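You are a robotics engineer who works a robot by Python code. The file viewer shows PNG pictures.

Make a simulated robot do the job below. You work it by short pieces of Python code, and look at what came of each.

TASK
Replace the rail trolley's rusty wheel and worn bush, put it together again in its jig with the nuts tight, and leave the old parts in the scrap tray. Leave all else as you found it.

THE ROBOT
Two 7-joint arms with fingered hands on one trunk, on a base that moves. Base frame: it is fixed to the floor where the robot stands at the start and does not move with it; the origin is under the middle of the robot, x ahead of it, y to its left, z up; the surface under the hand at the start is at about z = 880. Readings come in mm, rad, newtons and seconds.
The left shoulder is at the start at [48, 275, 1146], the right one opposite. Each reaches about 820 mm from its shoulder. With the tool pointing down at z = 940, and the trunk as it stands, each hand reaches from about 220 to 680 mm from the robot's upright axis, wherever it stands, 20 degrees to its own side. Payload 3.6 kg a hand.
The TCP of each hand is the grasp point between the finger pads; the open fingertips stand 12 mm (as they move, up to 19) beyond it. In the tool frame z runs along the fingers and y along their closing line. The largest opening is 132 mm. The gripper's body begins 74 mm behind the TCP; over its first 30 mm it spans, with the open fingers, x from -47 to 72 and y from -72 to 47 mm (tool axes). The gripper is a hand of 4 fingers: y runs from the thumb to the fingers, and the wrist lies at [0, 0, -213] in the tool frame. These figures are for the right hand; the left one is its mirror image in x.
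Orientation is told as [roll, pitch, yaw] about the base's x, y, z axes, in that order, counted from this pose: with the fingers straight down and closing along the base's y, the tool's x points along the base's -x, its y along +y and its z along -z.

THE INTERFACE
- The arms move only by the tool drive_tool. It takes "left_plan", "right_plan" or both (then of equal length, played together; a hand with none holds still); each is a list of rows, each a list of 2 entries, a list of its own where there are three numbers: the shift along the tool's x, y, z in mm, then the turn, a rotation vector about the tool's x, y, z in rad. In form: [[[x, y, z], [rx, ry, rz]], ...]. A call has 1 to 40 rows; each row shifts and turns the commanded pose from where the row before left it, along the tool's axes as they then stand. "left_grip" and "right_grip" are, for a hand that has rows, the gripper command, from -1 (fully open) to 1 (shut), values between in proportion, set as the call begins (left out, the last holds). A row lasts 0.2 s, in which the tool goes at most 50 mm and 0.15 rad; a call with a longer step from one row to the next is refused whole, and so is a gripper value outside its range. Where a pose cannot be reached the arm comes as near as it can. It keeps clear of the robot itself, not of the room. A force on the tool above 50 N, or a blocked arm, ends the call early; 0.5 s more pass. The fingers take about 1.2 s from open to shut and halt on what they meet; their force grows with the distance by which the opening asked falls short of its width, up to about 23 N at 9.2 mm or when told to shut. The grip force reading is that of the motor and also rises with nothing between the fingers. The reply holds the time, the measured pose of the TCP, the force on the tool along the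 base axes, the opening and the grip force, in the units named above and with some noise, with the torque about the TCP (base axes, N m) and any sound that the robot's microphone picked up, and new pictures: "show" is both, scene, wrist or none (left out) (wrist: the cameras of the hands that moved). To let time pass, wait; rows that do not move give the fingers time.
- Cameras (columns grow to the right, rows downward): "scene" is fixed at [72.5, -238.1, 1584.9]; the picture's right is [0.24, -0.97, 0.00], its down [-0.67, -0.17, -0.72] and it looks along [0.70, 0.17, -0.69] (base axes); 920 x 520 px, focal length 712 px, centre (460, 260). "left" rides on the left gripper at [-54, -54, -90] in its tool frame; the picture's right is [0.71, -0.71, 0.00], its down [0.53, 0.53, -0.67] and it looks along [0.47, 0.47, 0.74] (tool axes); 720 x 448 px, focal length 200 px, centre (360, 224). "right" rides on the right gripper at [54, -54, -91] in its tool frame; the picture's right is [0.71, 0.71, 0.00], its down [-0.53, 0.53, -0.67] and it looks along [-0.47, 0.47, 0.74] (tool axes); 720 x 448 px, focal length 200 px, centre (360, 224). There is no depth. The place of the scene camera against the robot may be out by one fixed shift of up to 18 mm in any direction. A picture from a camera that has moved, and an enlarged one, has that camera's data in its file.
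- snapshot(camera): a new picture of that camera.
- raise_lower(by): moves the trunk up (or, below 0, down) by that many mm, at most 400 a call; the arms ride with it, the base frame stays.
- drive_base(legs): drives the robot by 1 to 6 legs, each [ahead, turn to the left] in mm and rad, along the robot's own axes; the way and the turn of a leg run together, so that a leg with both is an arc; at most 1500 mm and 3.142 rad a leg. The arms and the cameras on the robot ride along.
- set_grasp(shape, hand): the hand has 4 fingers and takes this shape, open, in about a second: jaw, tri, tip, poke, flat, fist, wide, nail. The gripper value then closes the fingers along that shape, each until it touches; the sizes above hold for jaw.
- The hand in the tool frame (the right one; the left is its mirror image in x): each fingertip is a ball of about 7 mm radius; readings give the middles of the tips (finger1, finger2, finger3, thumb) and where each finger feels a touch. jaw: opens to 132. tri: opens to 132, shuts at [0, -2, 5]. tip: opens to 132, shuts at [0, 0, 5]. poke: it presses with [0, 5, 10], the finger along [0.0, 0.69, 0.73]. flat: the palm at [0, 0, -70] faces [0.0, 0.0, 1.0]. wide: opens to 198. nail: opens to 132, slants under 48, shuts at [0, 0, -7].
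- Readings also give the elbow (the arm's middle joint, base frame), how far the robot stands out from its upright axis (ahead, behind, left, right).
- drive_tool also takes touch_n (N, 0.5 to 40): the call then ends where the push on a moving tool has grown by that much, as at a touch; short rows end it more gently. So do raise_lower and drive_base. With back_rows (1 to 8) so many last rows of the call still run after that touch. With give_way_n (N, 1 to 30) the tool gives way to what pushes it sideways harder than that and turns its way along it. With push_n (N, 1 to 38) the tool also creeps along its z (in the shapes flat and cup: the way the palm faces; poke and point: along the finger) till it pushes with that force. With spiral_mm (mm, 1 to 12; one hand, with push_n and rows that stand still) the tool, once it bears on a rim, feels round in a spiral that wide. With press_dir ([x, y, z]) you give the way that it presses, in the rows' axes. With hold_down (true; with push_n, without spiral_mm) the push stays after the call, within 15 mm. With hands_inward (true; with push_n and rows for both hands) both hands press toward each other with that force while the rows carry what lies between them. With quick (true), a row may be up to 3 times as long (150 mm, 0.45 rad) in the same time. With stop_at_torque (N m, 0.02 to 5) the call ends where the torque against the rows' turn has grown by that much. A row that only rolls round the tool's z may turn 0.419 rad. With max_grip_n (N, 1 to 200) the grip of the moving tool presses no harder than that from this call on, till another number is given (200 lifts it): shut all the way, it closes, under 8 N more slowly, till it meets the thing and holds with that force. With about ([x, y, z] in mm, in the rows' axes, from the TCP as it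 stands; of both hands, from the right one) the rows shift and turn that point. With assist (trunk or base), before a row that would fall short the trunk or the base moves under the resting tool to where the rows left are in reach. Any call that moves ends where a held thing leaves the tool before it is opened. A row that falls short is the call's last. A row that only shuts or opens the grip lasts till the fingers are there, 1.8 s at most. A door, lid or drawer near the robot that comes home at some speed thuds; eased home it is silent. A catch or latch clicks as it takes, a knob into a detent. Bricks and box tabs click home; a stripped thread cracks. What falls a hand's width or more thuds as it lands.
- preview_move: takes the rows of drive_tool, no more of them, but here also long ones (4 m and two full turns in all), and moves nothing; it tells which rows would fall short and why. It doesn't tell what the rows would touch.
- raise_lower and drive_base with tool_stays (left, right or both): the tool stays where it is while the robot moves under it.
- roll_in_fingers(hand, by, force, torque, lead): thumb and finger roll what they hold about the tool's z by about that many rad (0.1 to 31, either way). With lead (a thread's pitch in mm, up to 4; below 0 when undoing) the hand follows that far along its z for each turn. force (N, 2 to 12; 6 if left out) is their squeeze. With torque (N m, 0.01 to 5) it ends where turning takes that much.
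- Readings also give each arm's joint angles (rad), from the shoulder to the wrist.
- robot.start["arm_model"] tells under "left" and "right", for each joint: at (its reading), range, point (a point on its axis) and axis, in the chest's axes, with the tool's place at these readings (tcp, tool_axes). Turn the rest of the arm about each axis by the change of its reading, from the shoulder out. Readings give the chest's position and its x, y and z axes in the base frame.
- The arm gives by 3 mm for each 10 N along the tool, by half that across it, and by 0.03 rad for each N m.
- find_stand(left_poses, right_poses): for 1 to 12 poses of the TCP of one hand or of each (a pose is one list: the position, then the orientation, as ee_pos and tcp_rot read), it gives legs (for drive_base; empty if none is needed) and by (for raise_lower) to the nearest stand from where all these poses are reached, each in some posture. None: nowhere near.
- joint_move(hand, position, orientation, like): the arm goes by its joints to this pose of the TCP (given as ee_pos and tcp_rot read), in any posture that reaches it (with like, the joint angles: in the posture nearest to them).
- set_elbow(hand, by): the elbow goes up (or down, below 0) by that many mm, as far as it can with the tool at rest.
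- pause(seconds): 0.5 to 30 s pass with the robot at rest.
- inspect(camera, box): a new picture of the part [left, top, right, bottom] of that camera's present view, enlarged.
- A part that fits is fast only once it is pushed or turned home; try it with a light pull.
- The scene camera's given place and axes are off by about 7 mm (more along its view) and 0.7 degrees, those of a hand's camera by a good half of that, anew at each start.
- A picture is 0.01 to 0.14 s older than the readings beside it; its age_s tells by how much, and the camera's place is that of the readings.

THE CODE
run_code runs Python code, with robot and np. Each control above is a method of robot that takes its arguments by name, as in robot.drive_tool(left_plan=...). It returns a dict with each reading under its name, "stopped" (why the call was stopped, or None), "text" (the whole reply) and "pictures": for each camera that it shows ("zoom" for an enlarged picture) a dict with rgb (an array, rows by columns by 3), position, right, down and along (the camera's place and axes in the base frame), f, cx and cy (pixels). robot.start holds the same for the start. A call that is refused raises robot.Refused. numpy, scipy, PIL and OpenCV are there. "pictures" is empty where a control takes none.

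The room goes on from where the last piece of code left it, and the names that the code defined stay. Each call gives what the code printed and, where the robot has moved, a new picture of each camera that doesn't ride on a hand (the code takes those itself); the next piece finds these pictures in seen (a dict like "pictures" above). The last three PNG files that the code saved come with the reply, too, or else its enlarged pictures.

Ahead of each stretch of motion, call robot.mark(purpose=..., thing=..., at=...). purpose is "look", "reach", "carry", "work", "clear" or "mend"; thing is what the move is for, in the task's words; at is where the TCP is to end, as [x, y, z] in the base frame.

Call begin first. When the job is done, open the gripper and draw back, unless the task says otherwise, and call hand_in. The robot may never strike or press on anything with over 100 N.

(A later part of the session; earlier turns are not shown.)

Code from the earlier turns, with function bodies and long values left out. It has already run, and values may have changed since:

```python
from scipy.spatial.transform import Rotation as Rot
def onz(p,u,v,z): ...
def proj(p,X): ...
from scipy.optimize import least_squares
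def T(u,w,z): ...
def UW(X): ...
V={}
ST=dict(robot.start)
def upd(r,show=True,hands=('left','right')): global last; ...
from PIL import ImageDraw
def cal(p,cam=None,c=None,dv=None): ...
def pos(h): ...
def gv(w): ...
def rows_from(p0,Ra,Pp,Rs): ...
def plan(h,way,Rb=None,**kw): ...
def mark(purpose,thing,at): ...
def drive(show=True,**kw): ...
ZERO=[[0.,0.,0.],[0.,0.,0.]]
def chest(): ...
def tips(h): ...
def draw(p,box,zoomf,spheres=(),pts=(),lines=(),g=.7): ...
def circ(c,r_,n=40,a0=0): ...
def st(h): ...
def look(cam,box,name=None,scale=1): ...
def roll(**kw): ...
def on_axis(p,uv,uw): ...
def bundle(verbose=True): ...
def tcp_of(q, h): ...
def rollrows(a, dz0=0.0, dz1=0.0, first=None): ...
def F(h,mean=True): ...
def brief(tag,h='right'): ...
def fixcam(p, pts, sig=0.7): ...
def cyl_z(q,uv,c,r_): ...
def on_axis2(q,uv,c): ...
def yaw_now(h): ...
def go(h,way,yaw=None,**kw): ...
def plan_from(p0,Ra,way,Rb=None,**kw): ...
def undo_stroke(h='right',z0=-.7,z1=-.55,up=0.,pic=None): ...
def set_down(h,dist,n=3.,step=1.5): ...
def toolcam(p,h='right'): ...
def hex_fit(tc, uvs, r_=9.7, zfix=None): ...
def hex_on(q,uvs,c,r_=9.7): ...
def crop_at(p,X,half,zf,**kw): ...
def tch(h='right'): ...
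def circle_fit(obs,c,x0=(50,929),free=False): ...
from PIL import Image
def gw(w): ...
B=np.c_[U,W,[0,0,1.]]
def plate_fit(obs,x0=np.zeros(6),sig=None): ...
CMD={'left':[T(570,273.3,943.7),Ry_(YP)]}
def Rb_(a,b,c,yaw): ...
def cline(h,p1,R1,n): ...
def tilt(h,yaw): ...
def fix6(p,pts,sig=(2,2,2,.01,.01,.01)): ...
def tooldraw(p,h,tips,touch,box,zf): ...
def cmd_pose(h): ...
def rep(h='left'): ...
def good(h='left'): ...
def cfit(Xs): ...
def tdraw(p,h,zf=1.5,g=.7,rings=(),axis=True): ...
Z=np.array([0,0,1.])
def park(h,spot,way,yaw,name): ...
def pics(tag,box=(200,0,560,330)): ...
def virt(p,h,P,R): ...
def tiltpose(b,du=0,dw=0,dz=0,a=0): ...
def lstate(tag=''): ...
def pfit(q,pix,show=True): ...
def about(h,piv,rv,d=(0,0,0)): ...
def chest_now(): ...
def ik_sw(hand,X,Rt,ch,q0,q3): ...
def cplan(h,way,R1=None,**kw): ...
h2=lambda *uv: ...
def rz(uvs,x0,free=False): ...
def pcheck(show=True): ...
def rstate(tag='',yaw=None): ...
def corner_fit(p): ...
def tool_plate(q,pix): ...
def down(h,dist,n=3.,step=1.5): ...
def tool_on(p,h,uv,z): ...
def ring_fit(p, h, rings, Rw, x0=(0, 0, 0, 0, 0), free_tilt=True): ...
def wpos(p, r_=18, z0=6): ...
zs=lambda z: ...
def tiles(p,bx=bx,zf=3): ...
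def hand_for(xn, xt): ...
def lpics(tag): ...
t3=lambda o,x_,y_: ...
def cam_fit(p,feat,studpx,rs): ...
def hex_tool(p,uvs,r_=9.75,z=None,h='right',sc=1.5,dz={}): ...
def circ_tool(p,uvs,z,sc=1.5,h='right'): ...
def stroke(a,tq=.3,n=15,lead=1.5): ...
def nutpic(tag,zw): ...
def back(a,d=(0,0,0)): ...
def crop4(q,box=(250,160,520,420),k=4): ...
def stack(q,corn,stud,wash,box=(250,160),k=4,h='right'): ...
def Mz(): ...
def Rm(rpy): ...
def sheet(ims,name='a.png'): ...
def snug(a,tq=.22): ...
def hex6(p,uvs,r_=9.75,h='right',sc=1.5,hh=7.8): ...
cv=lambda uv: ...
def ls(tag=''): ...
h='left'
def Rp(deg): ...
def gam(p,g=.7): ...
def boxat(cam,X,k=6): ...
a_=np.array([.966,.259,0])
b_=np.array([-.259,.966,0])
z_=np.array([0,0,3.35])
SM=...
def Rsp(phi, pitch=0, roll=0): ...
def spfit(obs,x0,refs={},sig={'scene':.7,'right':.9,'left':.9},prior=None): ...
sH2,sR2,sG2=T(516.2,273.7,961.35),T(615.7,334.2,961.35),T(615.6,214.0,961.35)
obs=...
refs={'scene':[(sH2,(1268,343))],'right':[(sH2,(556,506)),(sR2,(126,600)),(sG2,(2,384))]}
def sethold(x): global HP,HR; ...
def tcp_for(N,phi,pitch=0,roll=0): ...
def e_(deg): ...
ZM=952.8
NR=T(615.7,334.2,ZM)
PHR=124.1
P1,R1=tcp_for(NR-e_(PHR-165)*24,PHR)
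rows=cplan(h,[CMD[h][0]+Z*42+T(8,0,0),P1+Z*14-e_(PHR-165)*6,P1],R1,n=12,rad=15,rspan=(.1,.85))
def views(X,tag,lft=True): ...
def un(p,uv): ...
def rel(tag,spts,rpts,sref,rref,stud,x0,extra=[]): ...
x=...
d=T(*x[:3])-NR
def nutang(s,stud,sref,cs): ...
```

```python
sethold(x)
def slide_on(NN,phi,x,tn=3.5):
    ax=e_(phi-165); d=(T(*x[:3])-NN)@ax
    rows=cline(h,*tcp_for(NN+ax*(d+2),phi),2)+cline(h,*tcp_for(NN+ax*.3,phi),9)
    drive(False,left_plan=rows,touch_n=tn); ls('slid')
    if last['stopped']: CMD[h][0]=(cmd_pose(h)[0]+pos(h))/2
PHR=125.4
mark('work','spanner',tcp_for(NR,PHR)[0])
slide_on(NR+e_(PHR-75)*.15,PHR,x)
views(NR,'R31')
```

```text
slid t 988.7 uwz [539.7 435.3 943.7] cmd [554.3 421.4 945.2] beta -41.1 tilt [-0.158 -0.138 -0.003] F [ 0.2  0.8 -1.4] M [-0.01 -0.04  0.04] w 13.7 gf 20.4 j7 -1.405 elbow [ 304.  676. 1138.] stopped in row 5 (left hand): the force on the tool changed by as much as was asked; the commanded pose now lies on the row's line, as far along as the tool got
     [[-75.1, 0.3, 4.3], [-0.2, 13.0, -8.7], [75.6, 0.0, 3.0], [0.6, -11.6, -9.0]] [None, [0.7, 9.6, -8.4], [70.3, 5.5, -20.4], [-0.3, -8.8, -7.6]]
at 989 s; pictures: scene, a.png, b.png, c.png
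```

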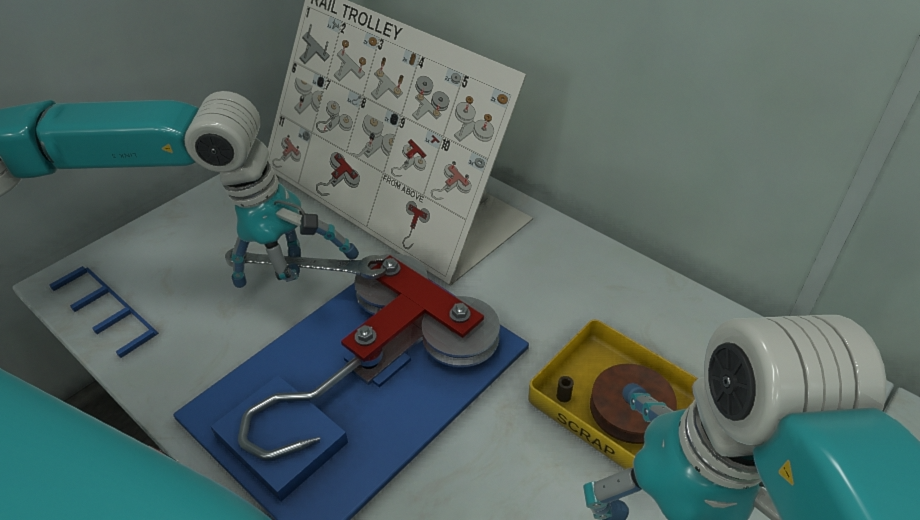

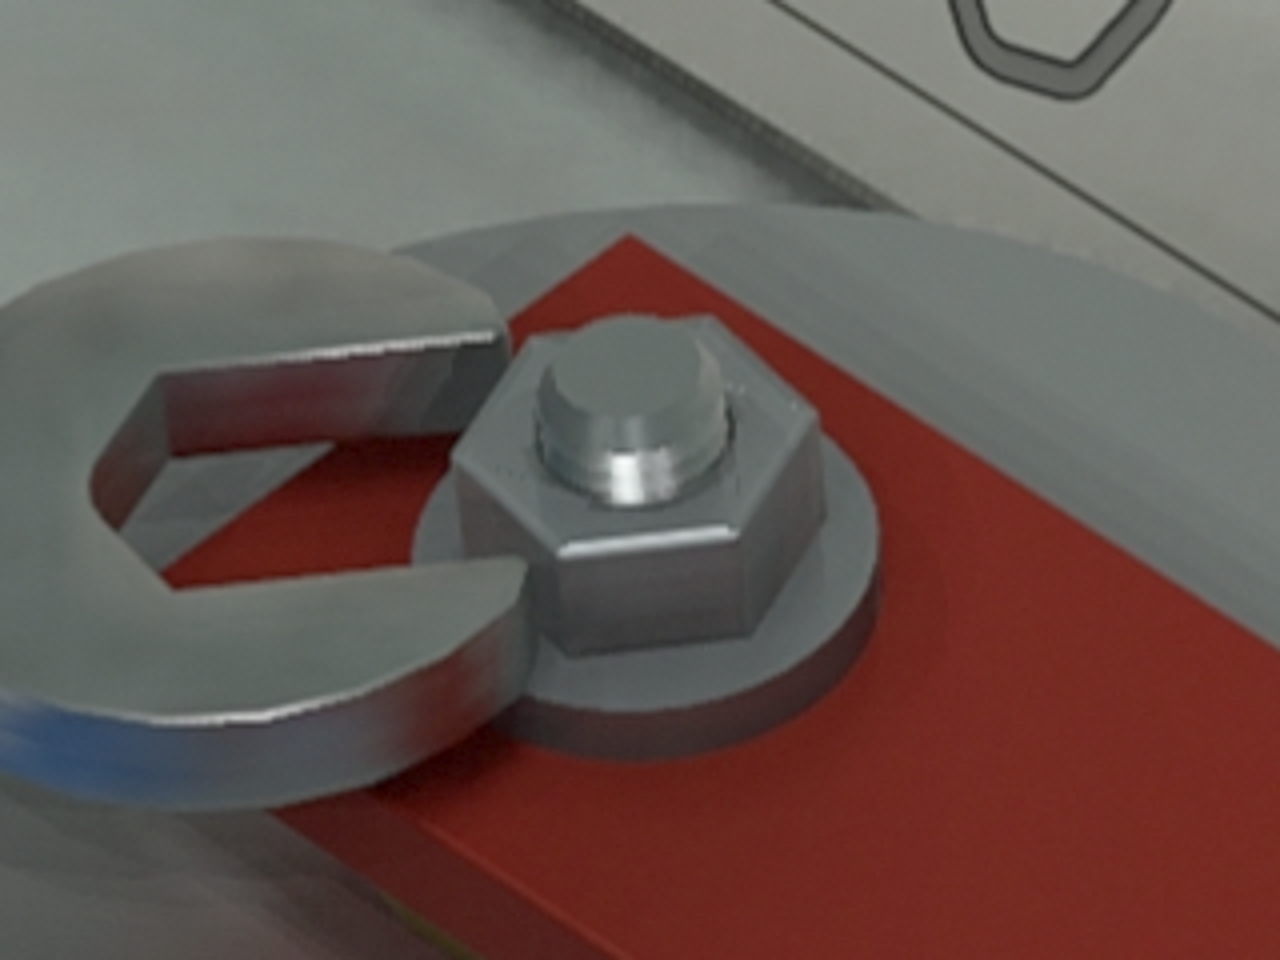

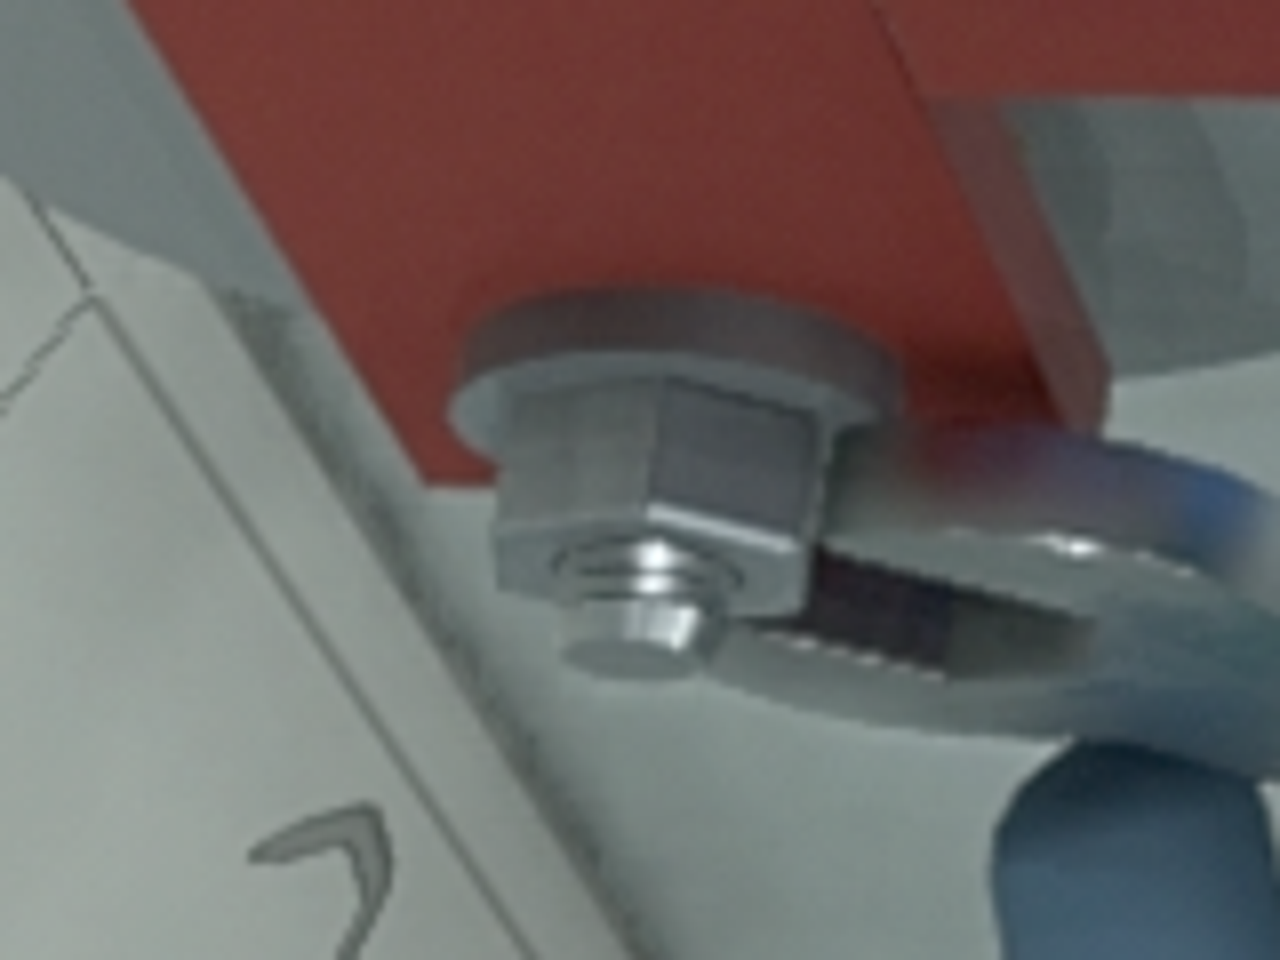

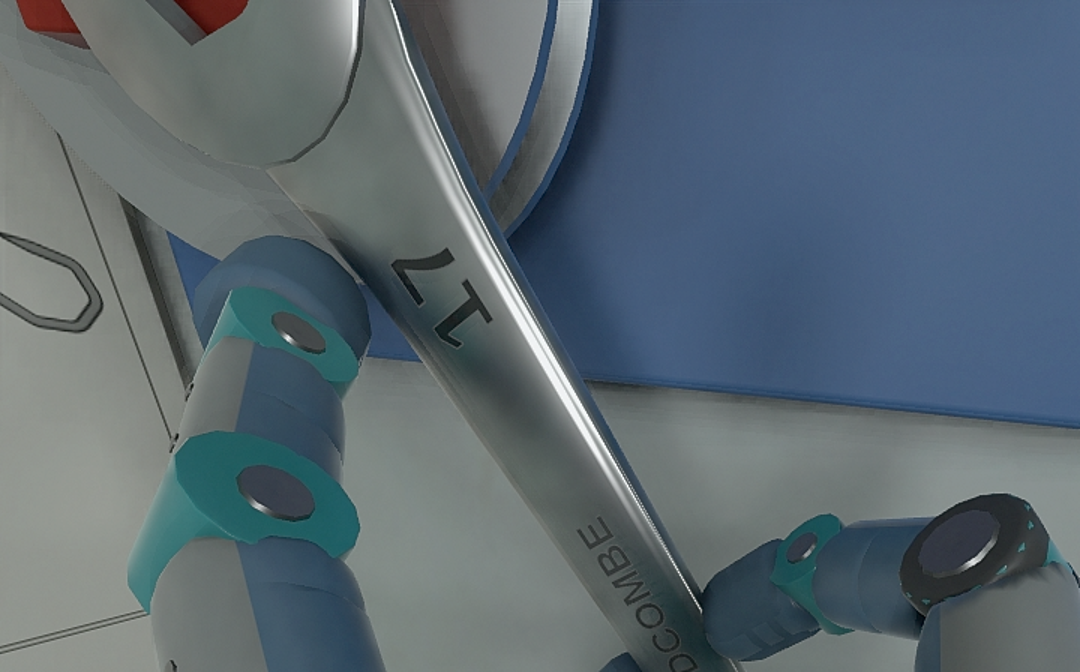

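```python
x=rel('R31',{'sf':(163,375),'sfb':(171,458),'tf':(502,333),'sn':(175,591),'tn':(529,562)},{'tn':(823,534),'tnb':(836,428)},(631,366),(630,655),sR2,[600,347,952.8,125.4,0,0])
d=T(*x[:3])-NR; print('along',d@e_(PHR-165),'side',d@e_(PHR-75),'z',d[2])
print(UW(cmd_pose(h)[0]),UW(CMD[h][0]),UW(tcp_for(T(*x[:3]),x[3])[0]))
def overlay(tag,x,stud,ca,sref,rref):
    out=Image.new('RGB',(1280,1000))
    for i,(p,ref) in enumerate(((V['s'+tag],sref),(V['r'+tag],rref))):
        c=cal(p); off=np.array(un(p,ref))-proj(c,stud); b=p['box']; k=p['k']
        im=gam(p).crop(b).resize(((b[2]-b[0])*k,(b[3]-b[1])*k),Image.BICUBIC); dr=ImageDraw.Draw(im)
        to=lambda X:tuple((proj(c,X)+off-b[:2])*k)
        for zz in (956.3,948.4): dr.line([to(stud*[1,1,0]+Z*zz+9.81*e_(ca+60*j)) for j in range(7)],fill=(0,255,0))
        for sfx in ('','b'): dr.line([to(T(*x[:3])+Rsp(*x[3:6])@SM[n+sfx]) for n in ('tf','sf','sn','tn')],fill=(255,255,0))
        out.paste(im.crop((0,230,1280,730)),(0,500*i))
    out.save('a.png')
overlay('R31',x,sR2,20.5,(631,366),(630,655))
```

```text
N [600.86 347.99 952.12] phi,pitch,roll [124.8  -0.4   0.1] sd [0.25 0.39 0.34 0.47 0.58 0.7 ] chi 0.76 offs [array([0.5, 0.3]), array([1.5, 2.3])]
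along -20.2295984401819 side 1.1663705190140627 z -0.6821580164705665
[538.145 433.674 944.262] [538.946 434.493 943.981] [539.986 435.885 944.538]
at 989 s; pictures: scene, a.png
```

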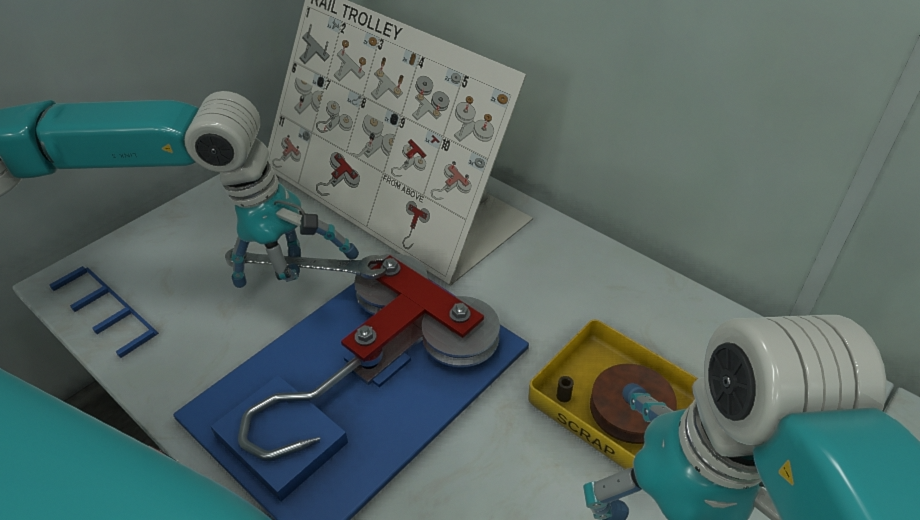

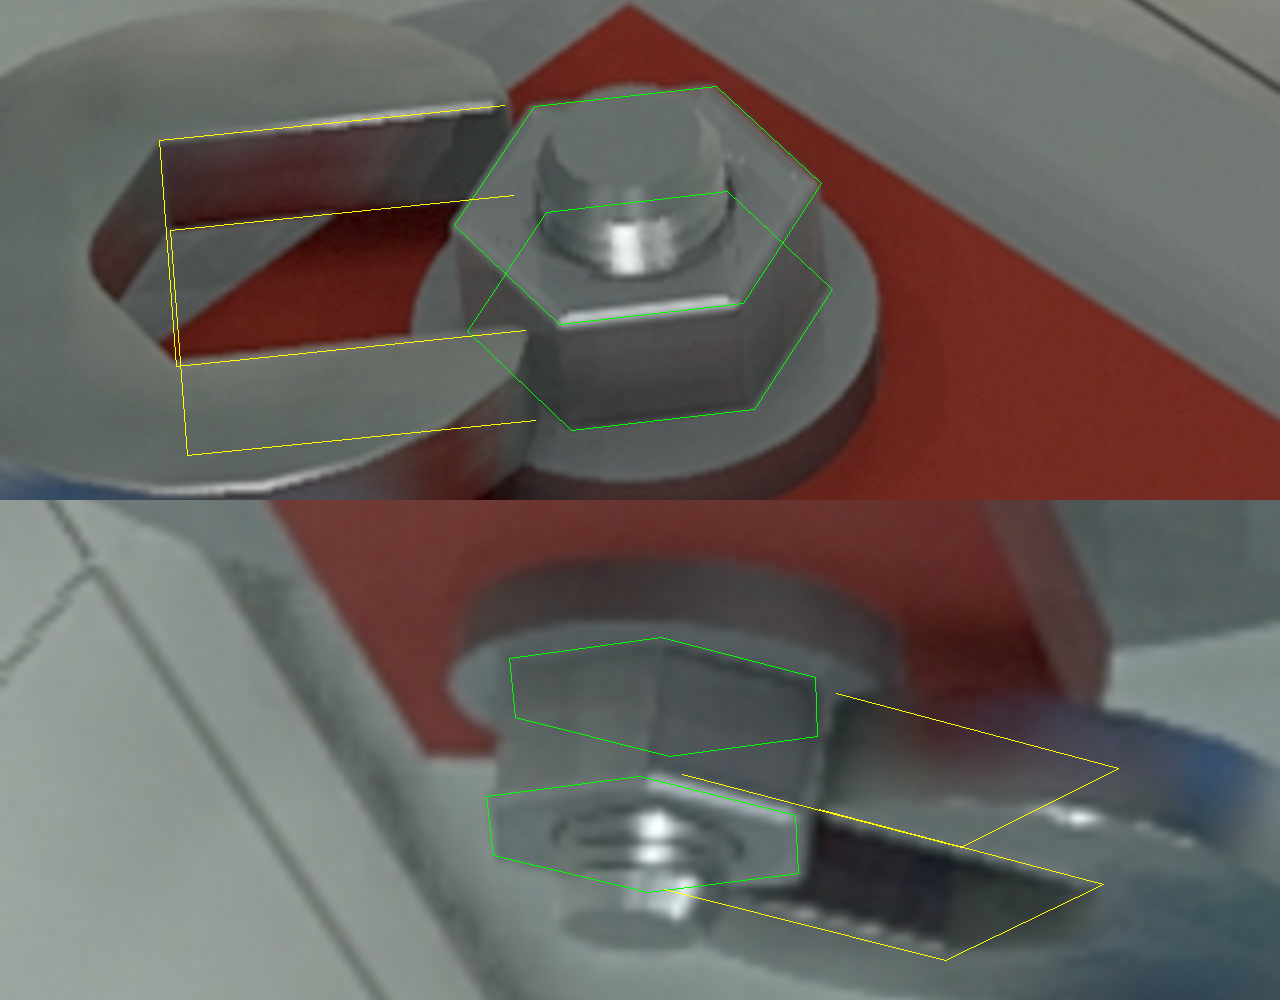

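```python
sethold(x)
ax=e_(PHR-165); sd=e_(PHR-75)
rows=cline(h,*tcp_for(NR+ax*-20.6+sd*-.1+Z*.2,PHR),2)+[ZERO]
drive(False,left_plan=rows); ls('shifted')
views(NR,'R32')
```

```text
shifted t 989.9 uwz [535.9 433.8 945.1] cmd [537.  433.1 944.2] beta -40.7 tilt [-0.164 -0.142 -0.003] F [-0.1 -0.9 -1.9] M [ 0.02 -0.01  0.02] w 13.6 gf 20.2 j7 -1.391 elbow [ 304.  673. 1141.] 
     [[-75.1, 0.3, 4.3], [-0.2, 13.0, -8.7], [75.6, 0.0, 3.0], [0.6, -11.6, -9.0]] [None, [0.5, 9.3, -7.9], [69.5, 5.7, -20.2], [-0.8, -9.3, -7.9]]
at 990 s; pictures: scene, a.png, b.png, c.png
```

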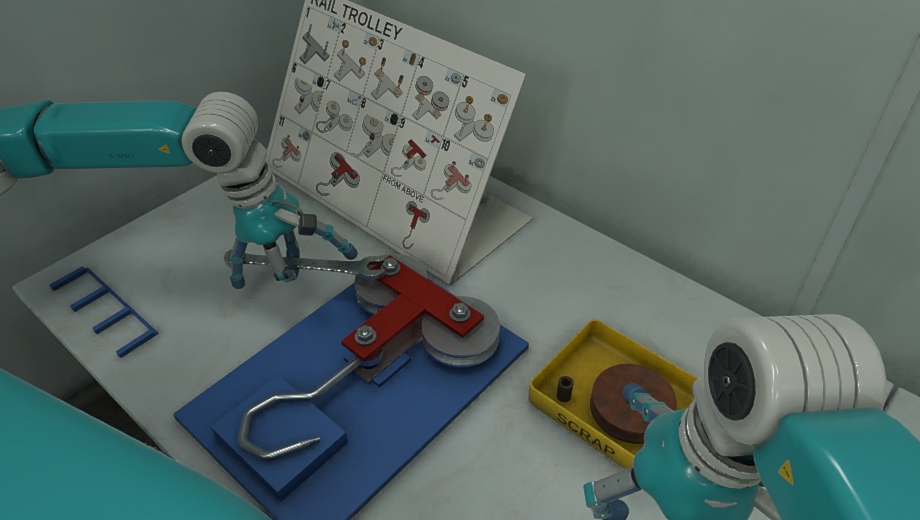

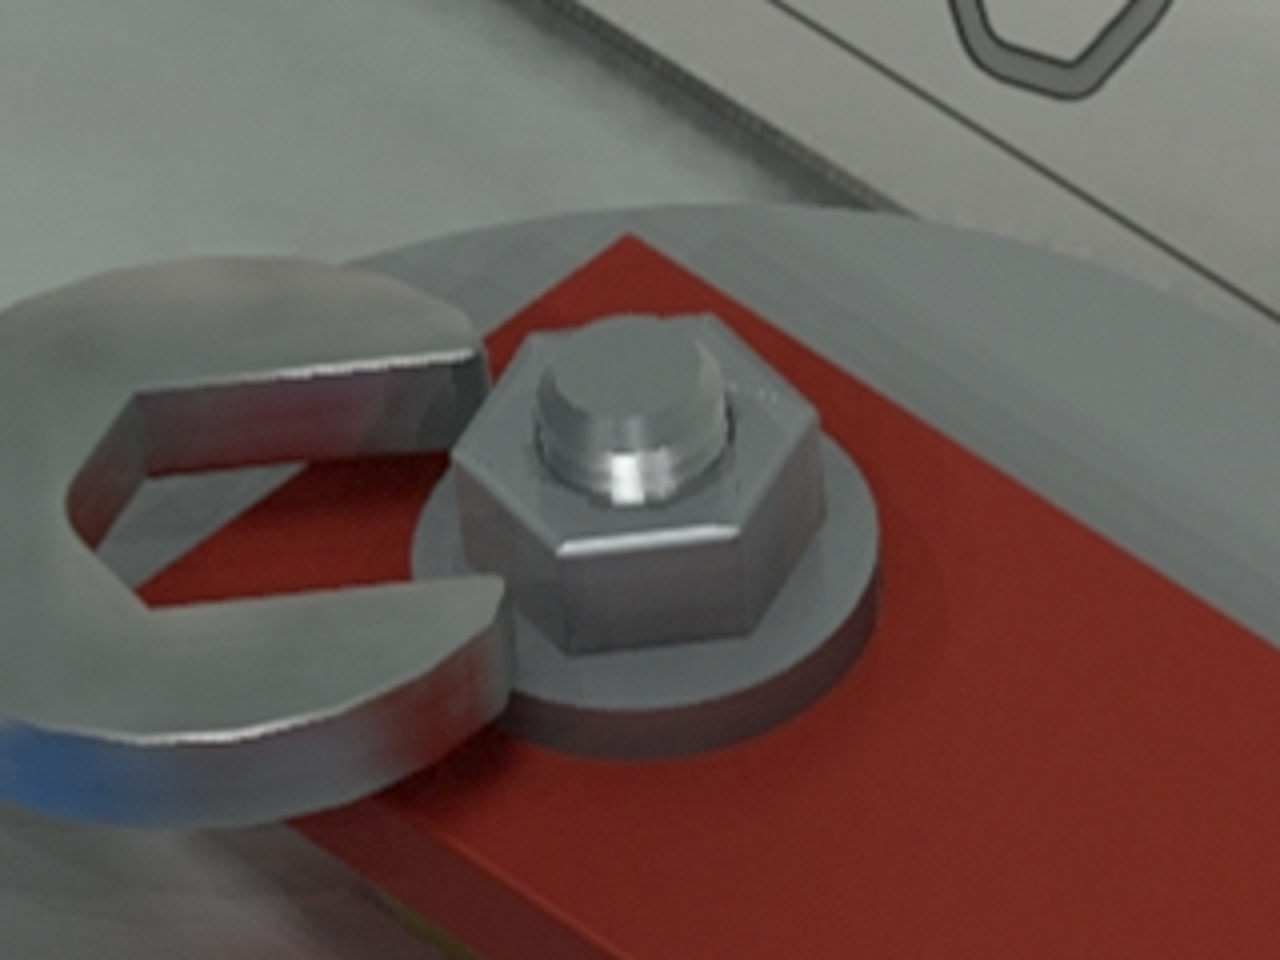

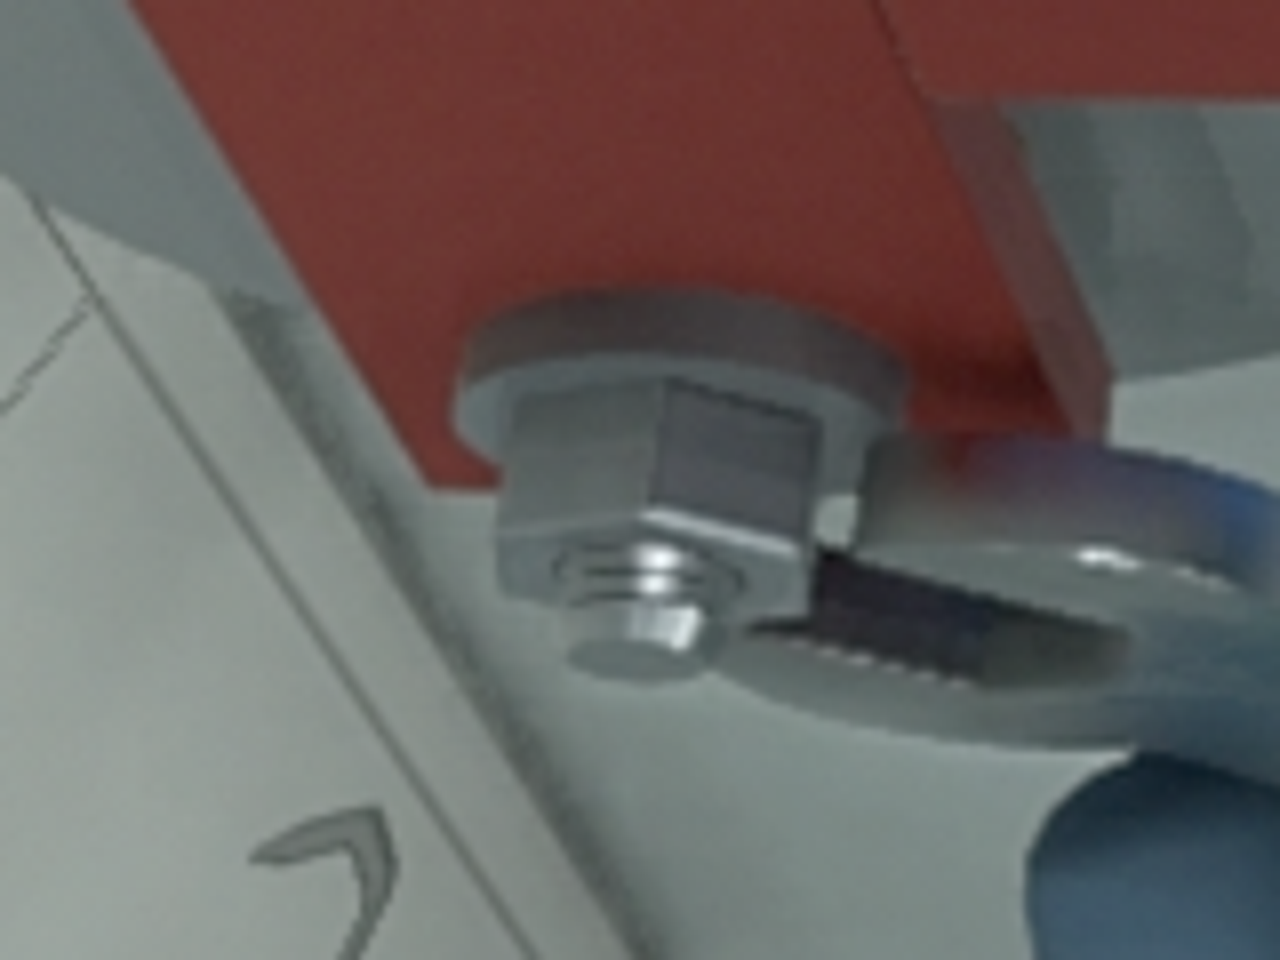

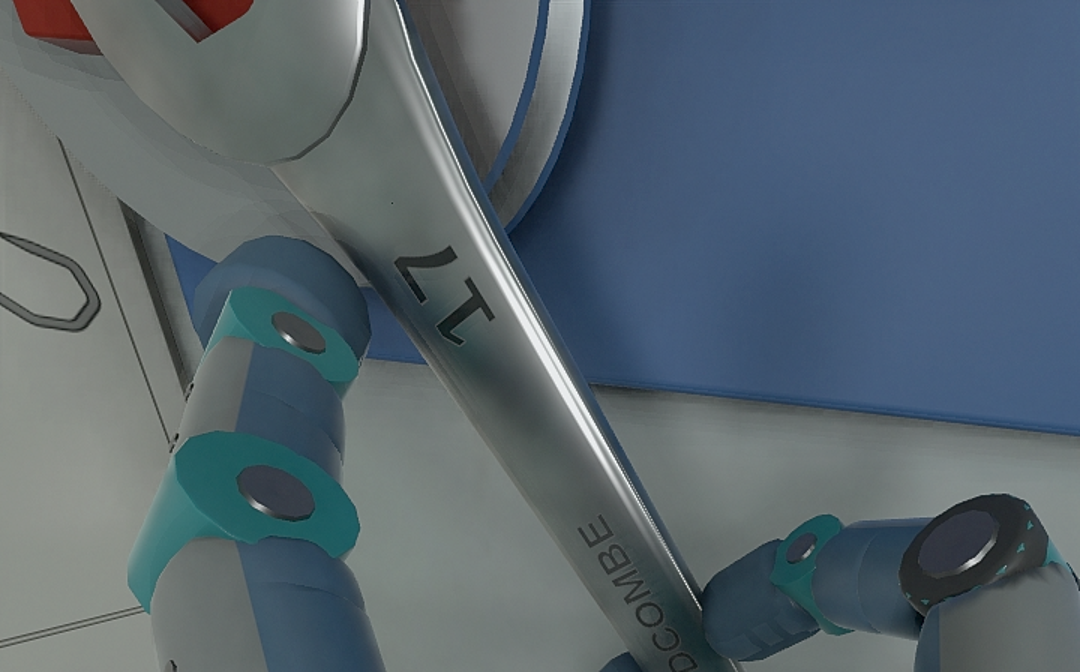

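```python
x=rel('R32',{'sf':(138,393),'sfb':(147,476),'tf':(480,350),'sn':(150,609),'tn':(504,576)},{'tn':(854,553),'tnb':(868,445)},(631,366),(640,657),sR2,[600,347,952.8,125.4,0,0])
d=T(*x[:3])-NR; print('along',d@ax,'side',d@sd,'z',d[2])
side=float(np.clip(-(d@sd),-.5,.5))
rows=cline(h,CMD[h][0]+sd*side+ax*1.2,CMD[h][1],1)+cline(h,CMD[h][0]+ax*(-(d@ax)-1.2+.3),CMD[h][1],10)
P_end=CMD[h][0].copy()
drive(False,left_plan=rows,touch_n=4.5); ls('slid')
if last['stopped']: CMD[h][0]=(cmd_pose(h)[0]+pos(h))/2
views(NR,'R33')
```

```text
N [598.99 347.53 952.8 ] phi,pitch,roll [125.2   0.2  -0.4] sd [0.25 0.39 0.34 0.47 0.58 0.69] chi 0.78 offs [array([0.5, 0.3]), array([2.4, 2.5])]
along -21.37114486968419 side -0.37730683421301564 z 0.004592158358832421
slid t 992.3 uwz [551.6 419.9 945.1] cmd [553.9 419.6 944.2] beta -40.5 tilt [-0.163 -0.141 -0.004] F [-1.8  2.8 -1.1] M [-0.04 -0.02  0.04] w 13.6 gf 20.0 j7 -1.4 elbow [ 316.  660. 1139.] 
     [[-75.1, 0.3, 4.3], [-0.2, 13.0, -8.7], [75.6, 0.0, 3.0], [0.6, -11.6, -9.0]] [None, [0.8, 9.9, -8.0], [70.2, 6.2, -17.9], [-0.5, -8.9, -8.6]]
at 992 s; pictures: scene, a.png, b.png, c.png
```

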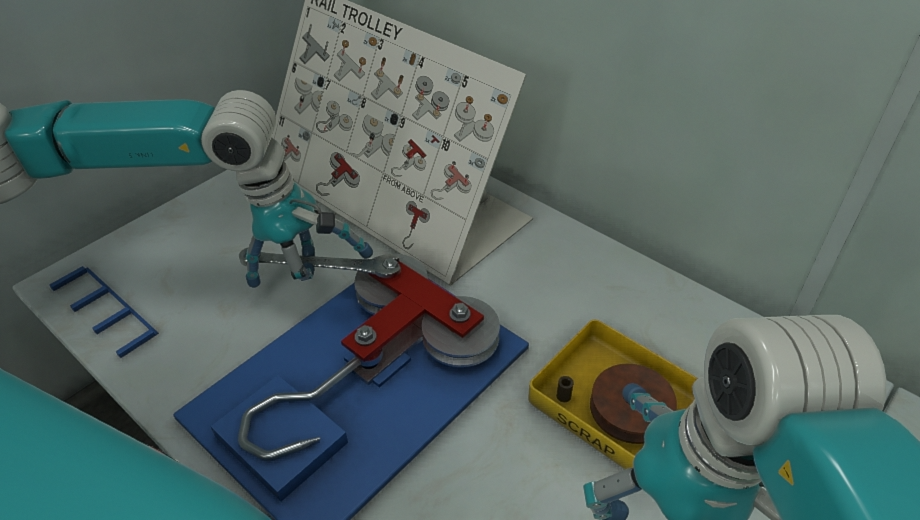

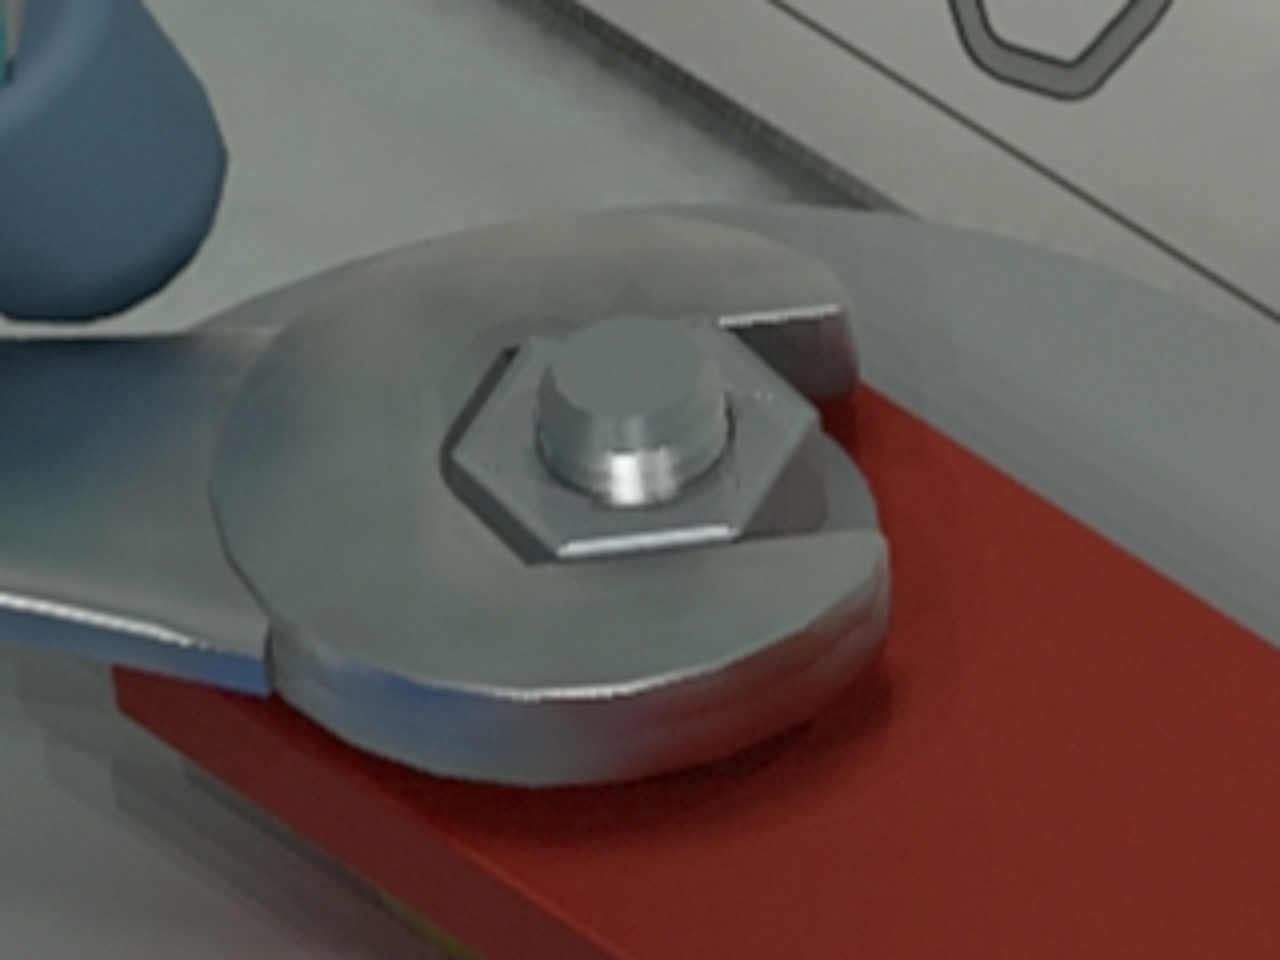

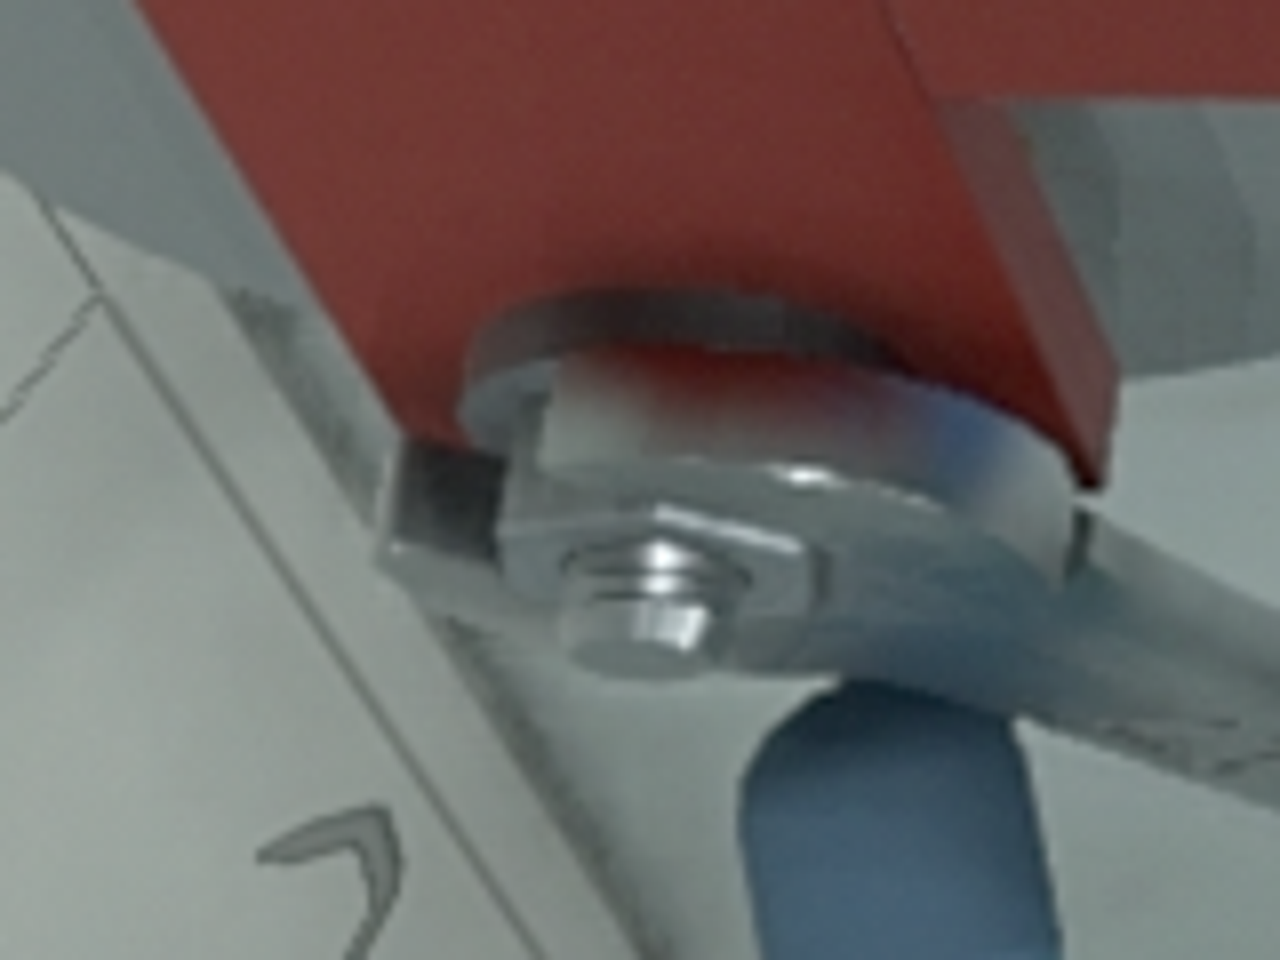

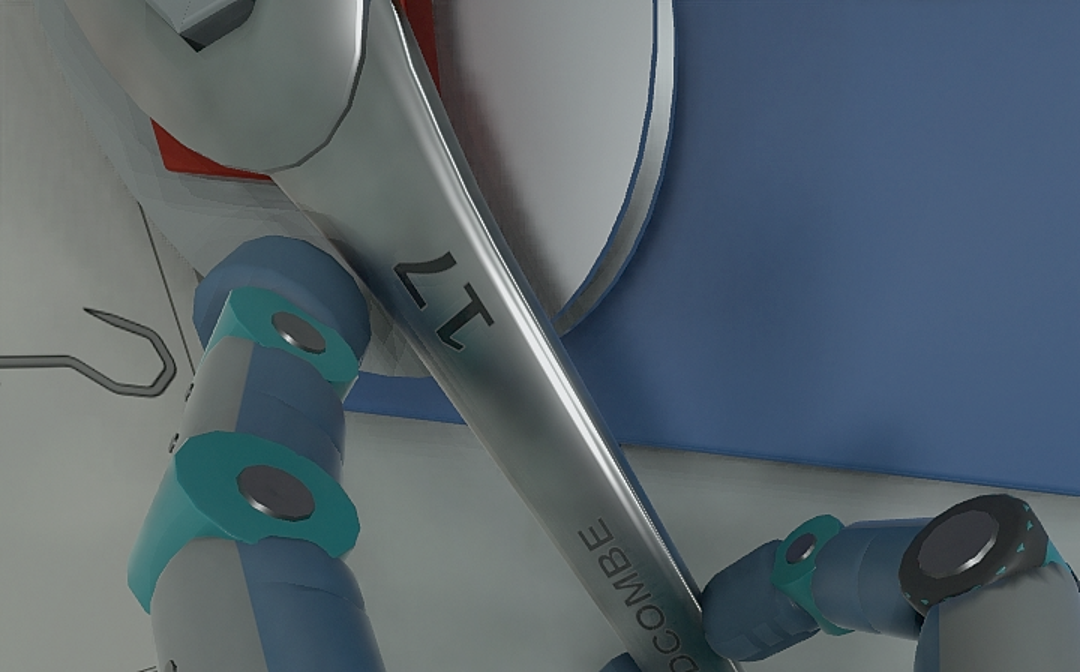

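```python
h='left'
def ntq(N):
    Fm=np.array(last['left_mean force'] if 'left_mean force' in last else last['left_force']); M=np.array(ST['left_moment'])
    return (M+np.cross((pos('left')-N)/1000,Fm))
def turn(N,deg,step=3.0,tn=None):
    n=max(1,int(np.ceil(abs(deg)/step)))
    P0,R0=[x.copy() for x in CMD[h]]
    Ps=[];Rs=[]
    for i in range(n):
        Rr=Rot.from_rotvec([0,0,-np.radians(deg)*(i+1)/n]).as_matrix()
        Ps.append(N+Rr@(P0-N)); Rs.append(Rr@R0)
    rows=rows_from(P0,R0,Ps,Rs)+[ZERO]*3
    CMD[h]=[Ps[-1],Rs[-1]]
    kw={} if tn is None else dict(touch_n=tn)
    r=drive(False,left_plan=rows,**kw)
    return r
print(ZERO, ntq(NR))
P,R=about(h,NR,(0,0,-np.radians(15)))
mark('work','spanner on the nut of the new wheel',P)
turn(NR,15); PH=PHR-15
ls('turn'); print('tq',np.round(ntq(NR),2), last.get('sound'))
print(last['text'])
views(NR,'t1')
```

```text
[[0.0, 0.0, 0.0], [0.0, 0.0, 0.0]] [-0.131 -0.015  0.021]
turn t 994.0 uwz [575.6 433.7 944.9] cmd [578.1 432.6 944.2] beta -55.2 tilt [-0.192 -0.092 -0.004] F [-6.   3.3 -0.7] M [-0.01 -0.06  0.24] w 13.8 gf 19.9 j7 -1.798 elbow [ 322.  646. 1137.] 
     [[-75.1, 0.3, 4.3], [-0.2, 13.0, -8.7], [75.6, 0.0, 3.0], [0.6, -11.6, -9.0]] [None, [0.9, 9.9, -8.1], [70.4, 6.4, -23.6], [-0.7, -9.3, -8.7]]
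tq [-0.06 -0.01  0.7 ] None
time_s: 994.0
left_ee_pos: [712.7, 106.8, 944.9]
left_tcp_rot: [-0.034, -0.21, -1.461]
left_force: [-4.2, 6.4, -0.3]
left_mean force: [-3.68, 5.76, -0.66]
left_moment: [-0.04, -0.05, 0.24]
left_grip_width: 13.8
left_finger_force: 19.9
left_shape: nail
left_fingertips: [[-75.1, 0.3, 4.3], [-0.2, 13.0, -8.7], [75.6, 0.0, 3.0], [0.6, -11.6, -9.0]]
left_touch: [-, [0.9, 9.9, -8.1], [70.4, 6.4, -23.6], [-0.7, -9.3, -8.7]]
left_joint angles: [1.44, 0.735, -1.157, 1.459, -1.52, 1.442, -1.798]
left_elbow: [590.8, 414.1, 1137.2]
right_ee_pos: [369.9, -324.0, 1069.3]
right_tcp_rot: [0.136, -0.14, 0.288]
right_force: [0.0, -0.7, 0.0]
right_mean force: [-0.16, -0.08, 0.01]
right_moment: [0.02, 0.01, 0.03]
right_grip_width: 42.8
right_finger_force: 0.0
right_shape: nail
right_fingertips: [[89.5, 0.3, -4.1], [-0.7, 28.8, -6.6], [-97.6, 0.1, -8.7], [-0.1, -28.6, -5.7]]
right_joint angles: [1.105, 2.023, -0.756, 2.243, -0.939, 1.449, 1.651]
right_elbow: [71.6, -442.9, 1256.5]
left joints allow a turn about the tool's z of: [1.047, -4.712]
trunk travel left (down, up): [-401.0, 274.0]
robot x, y, heading: [171.8, 116.4, -0.234]
stands out: [585.0, 260.0, 456.0, 644.0]
chest position: [177.6, 113.8, 1124.6]
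chest axes: [[0.9716, -0.2335, -0.0375], [0.2337, 0.9723, -0.0005], [0.0366, -0.0083, 0.9993]]
stops so far: 1, the hardest at 72 N
at 994 s; pictures: scene, a.png, b.png, c.png
```

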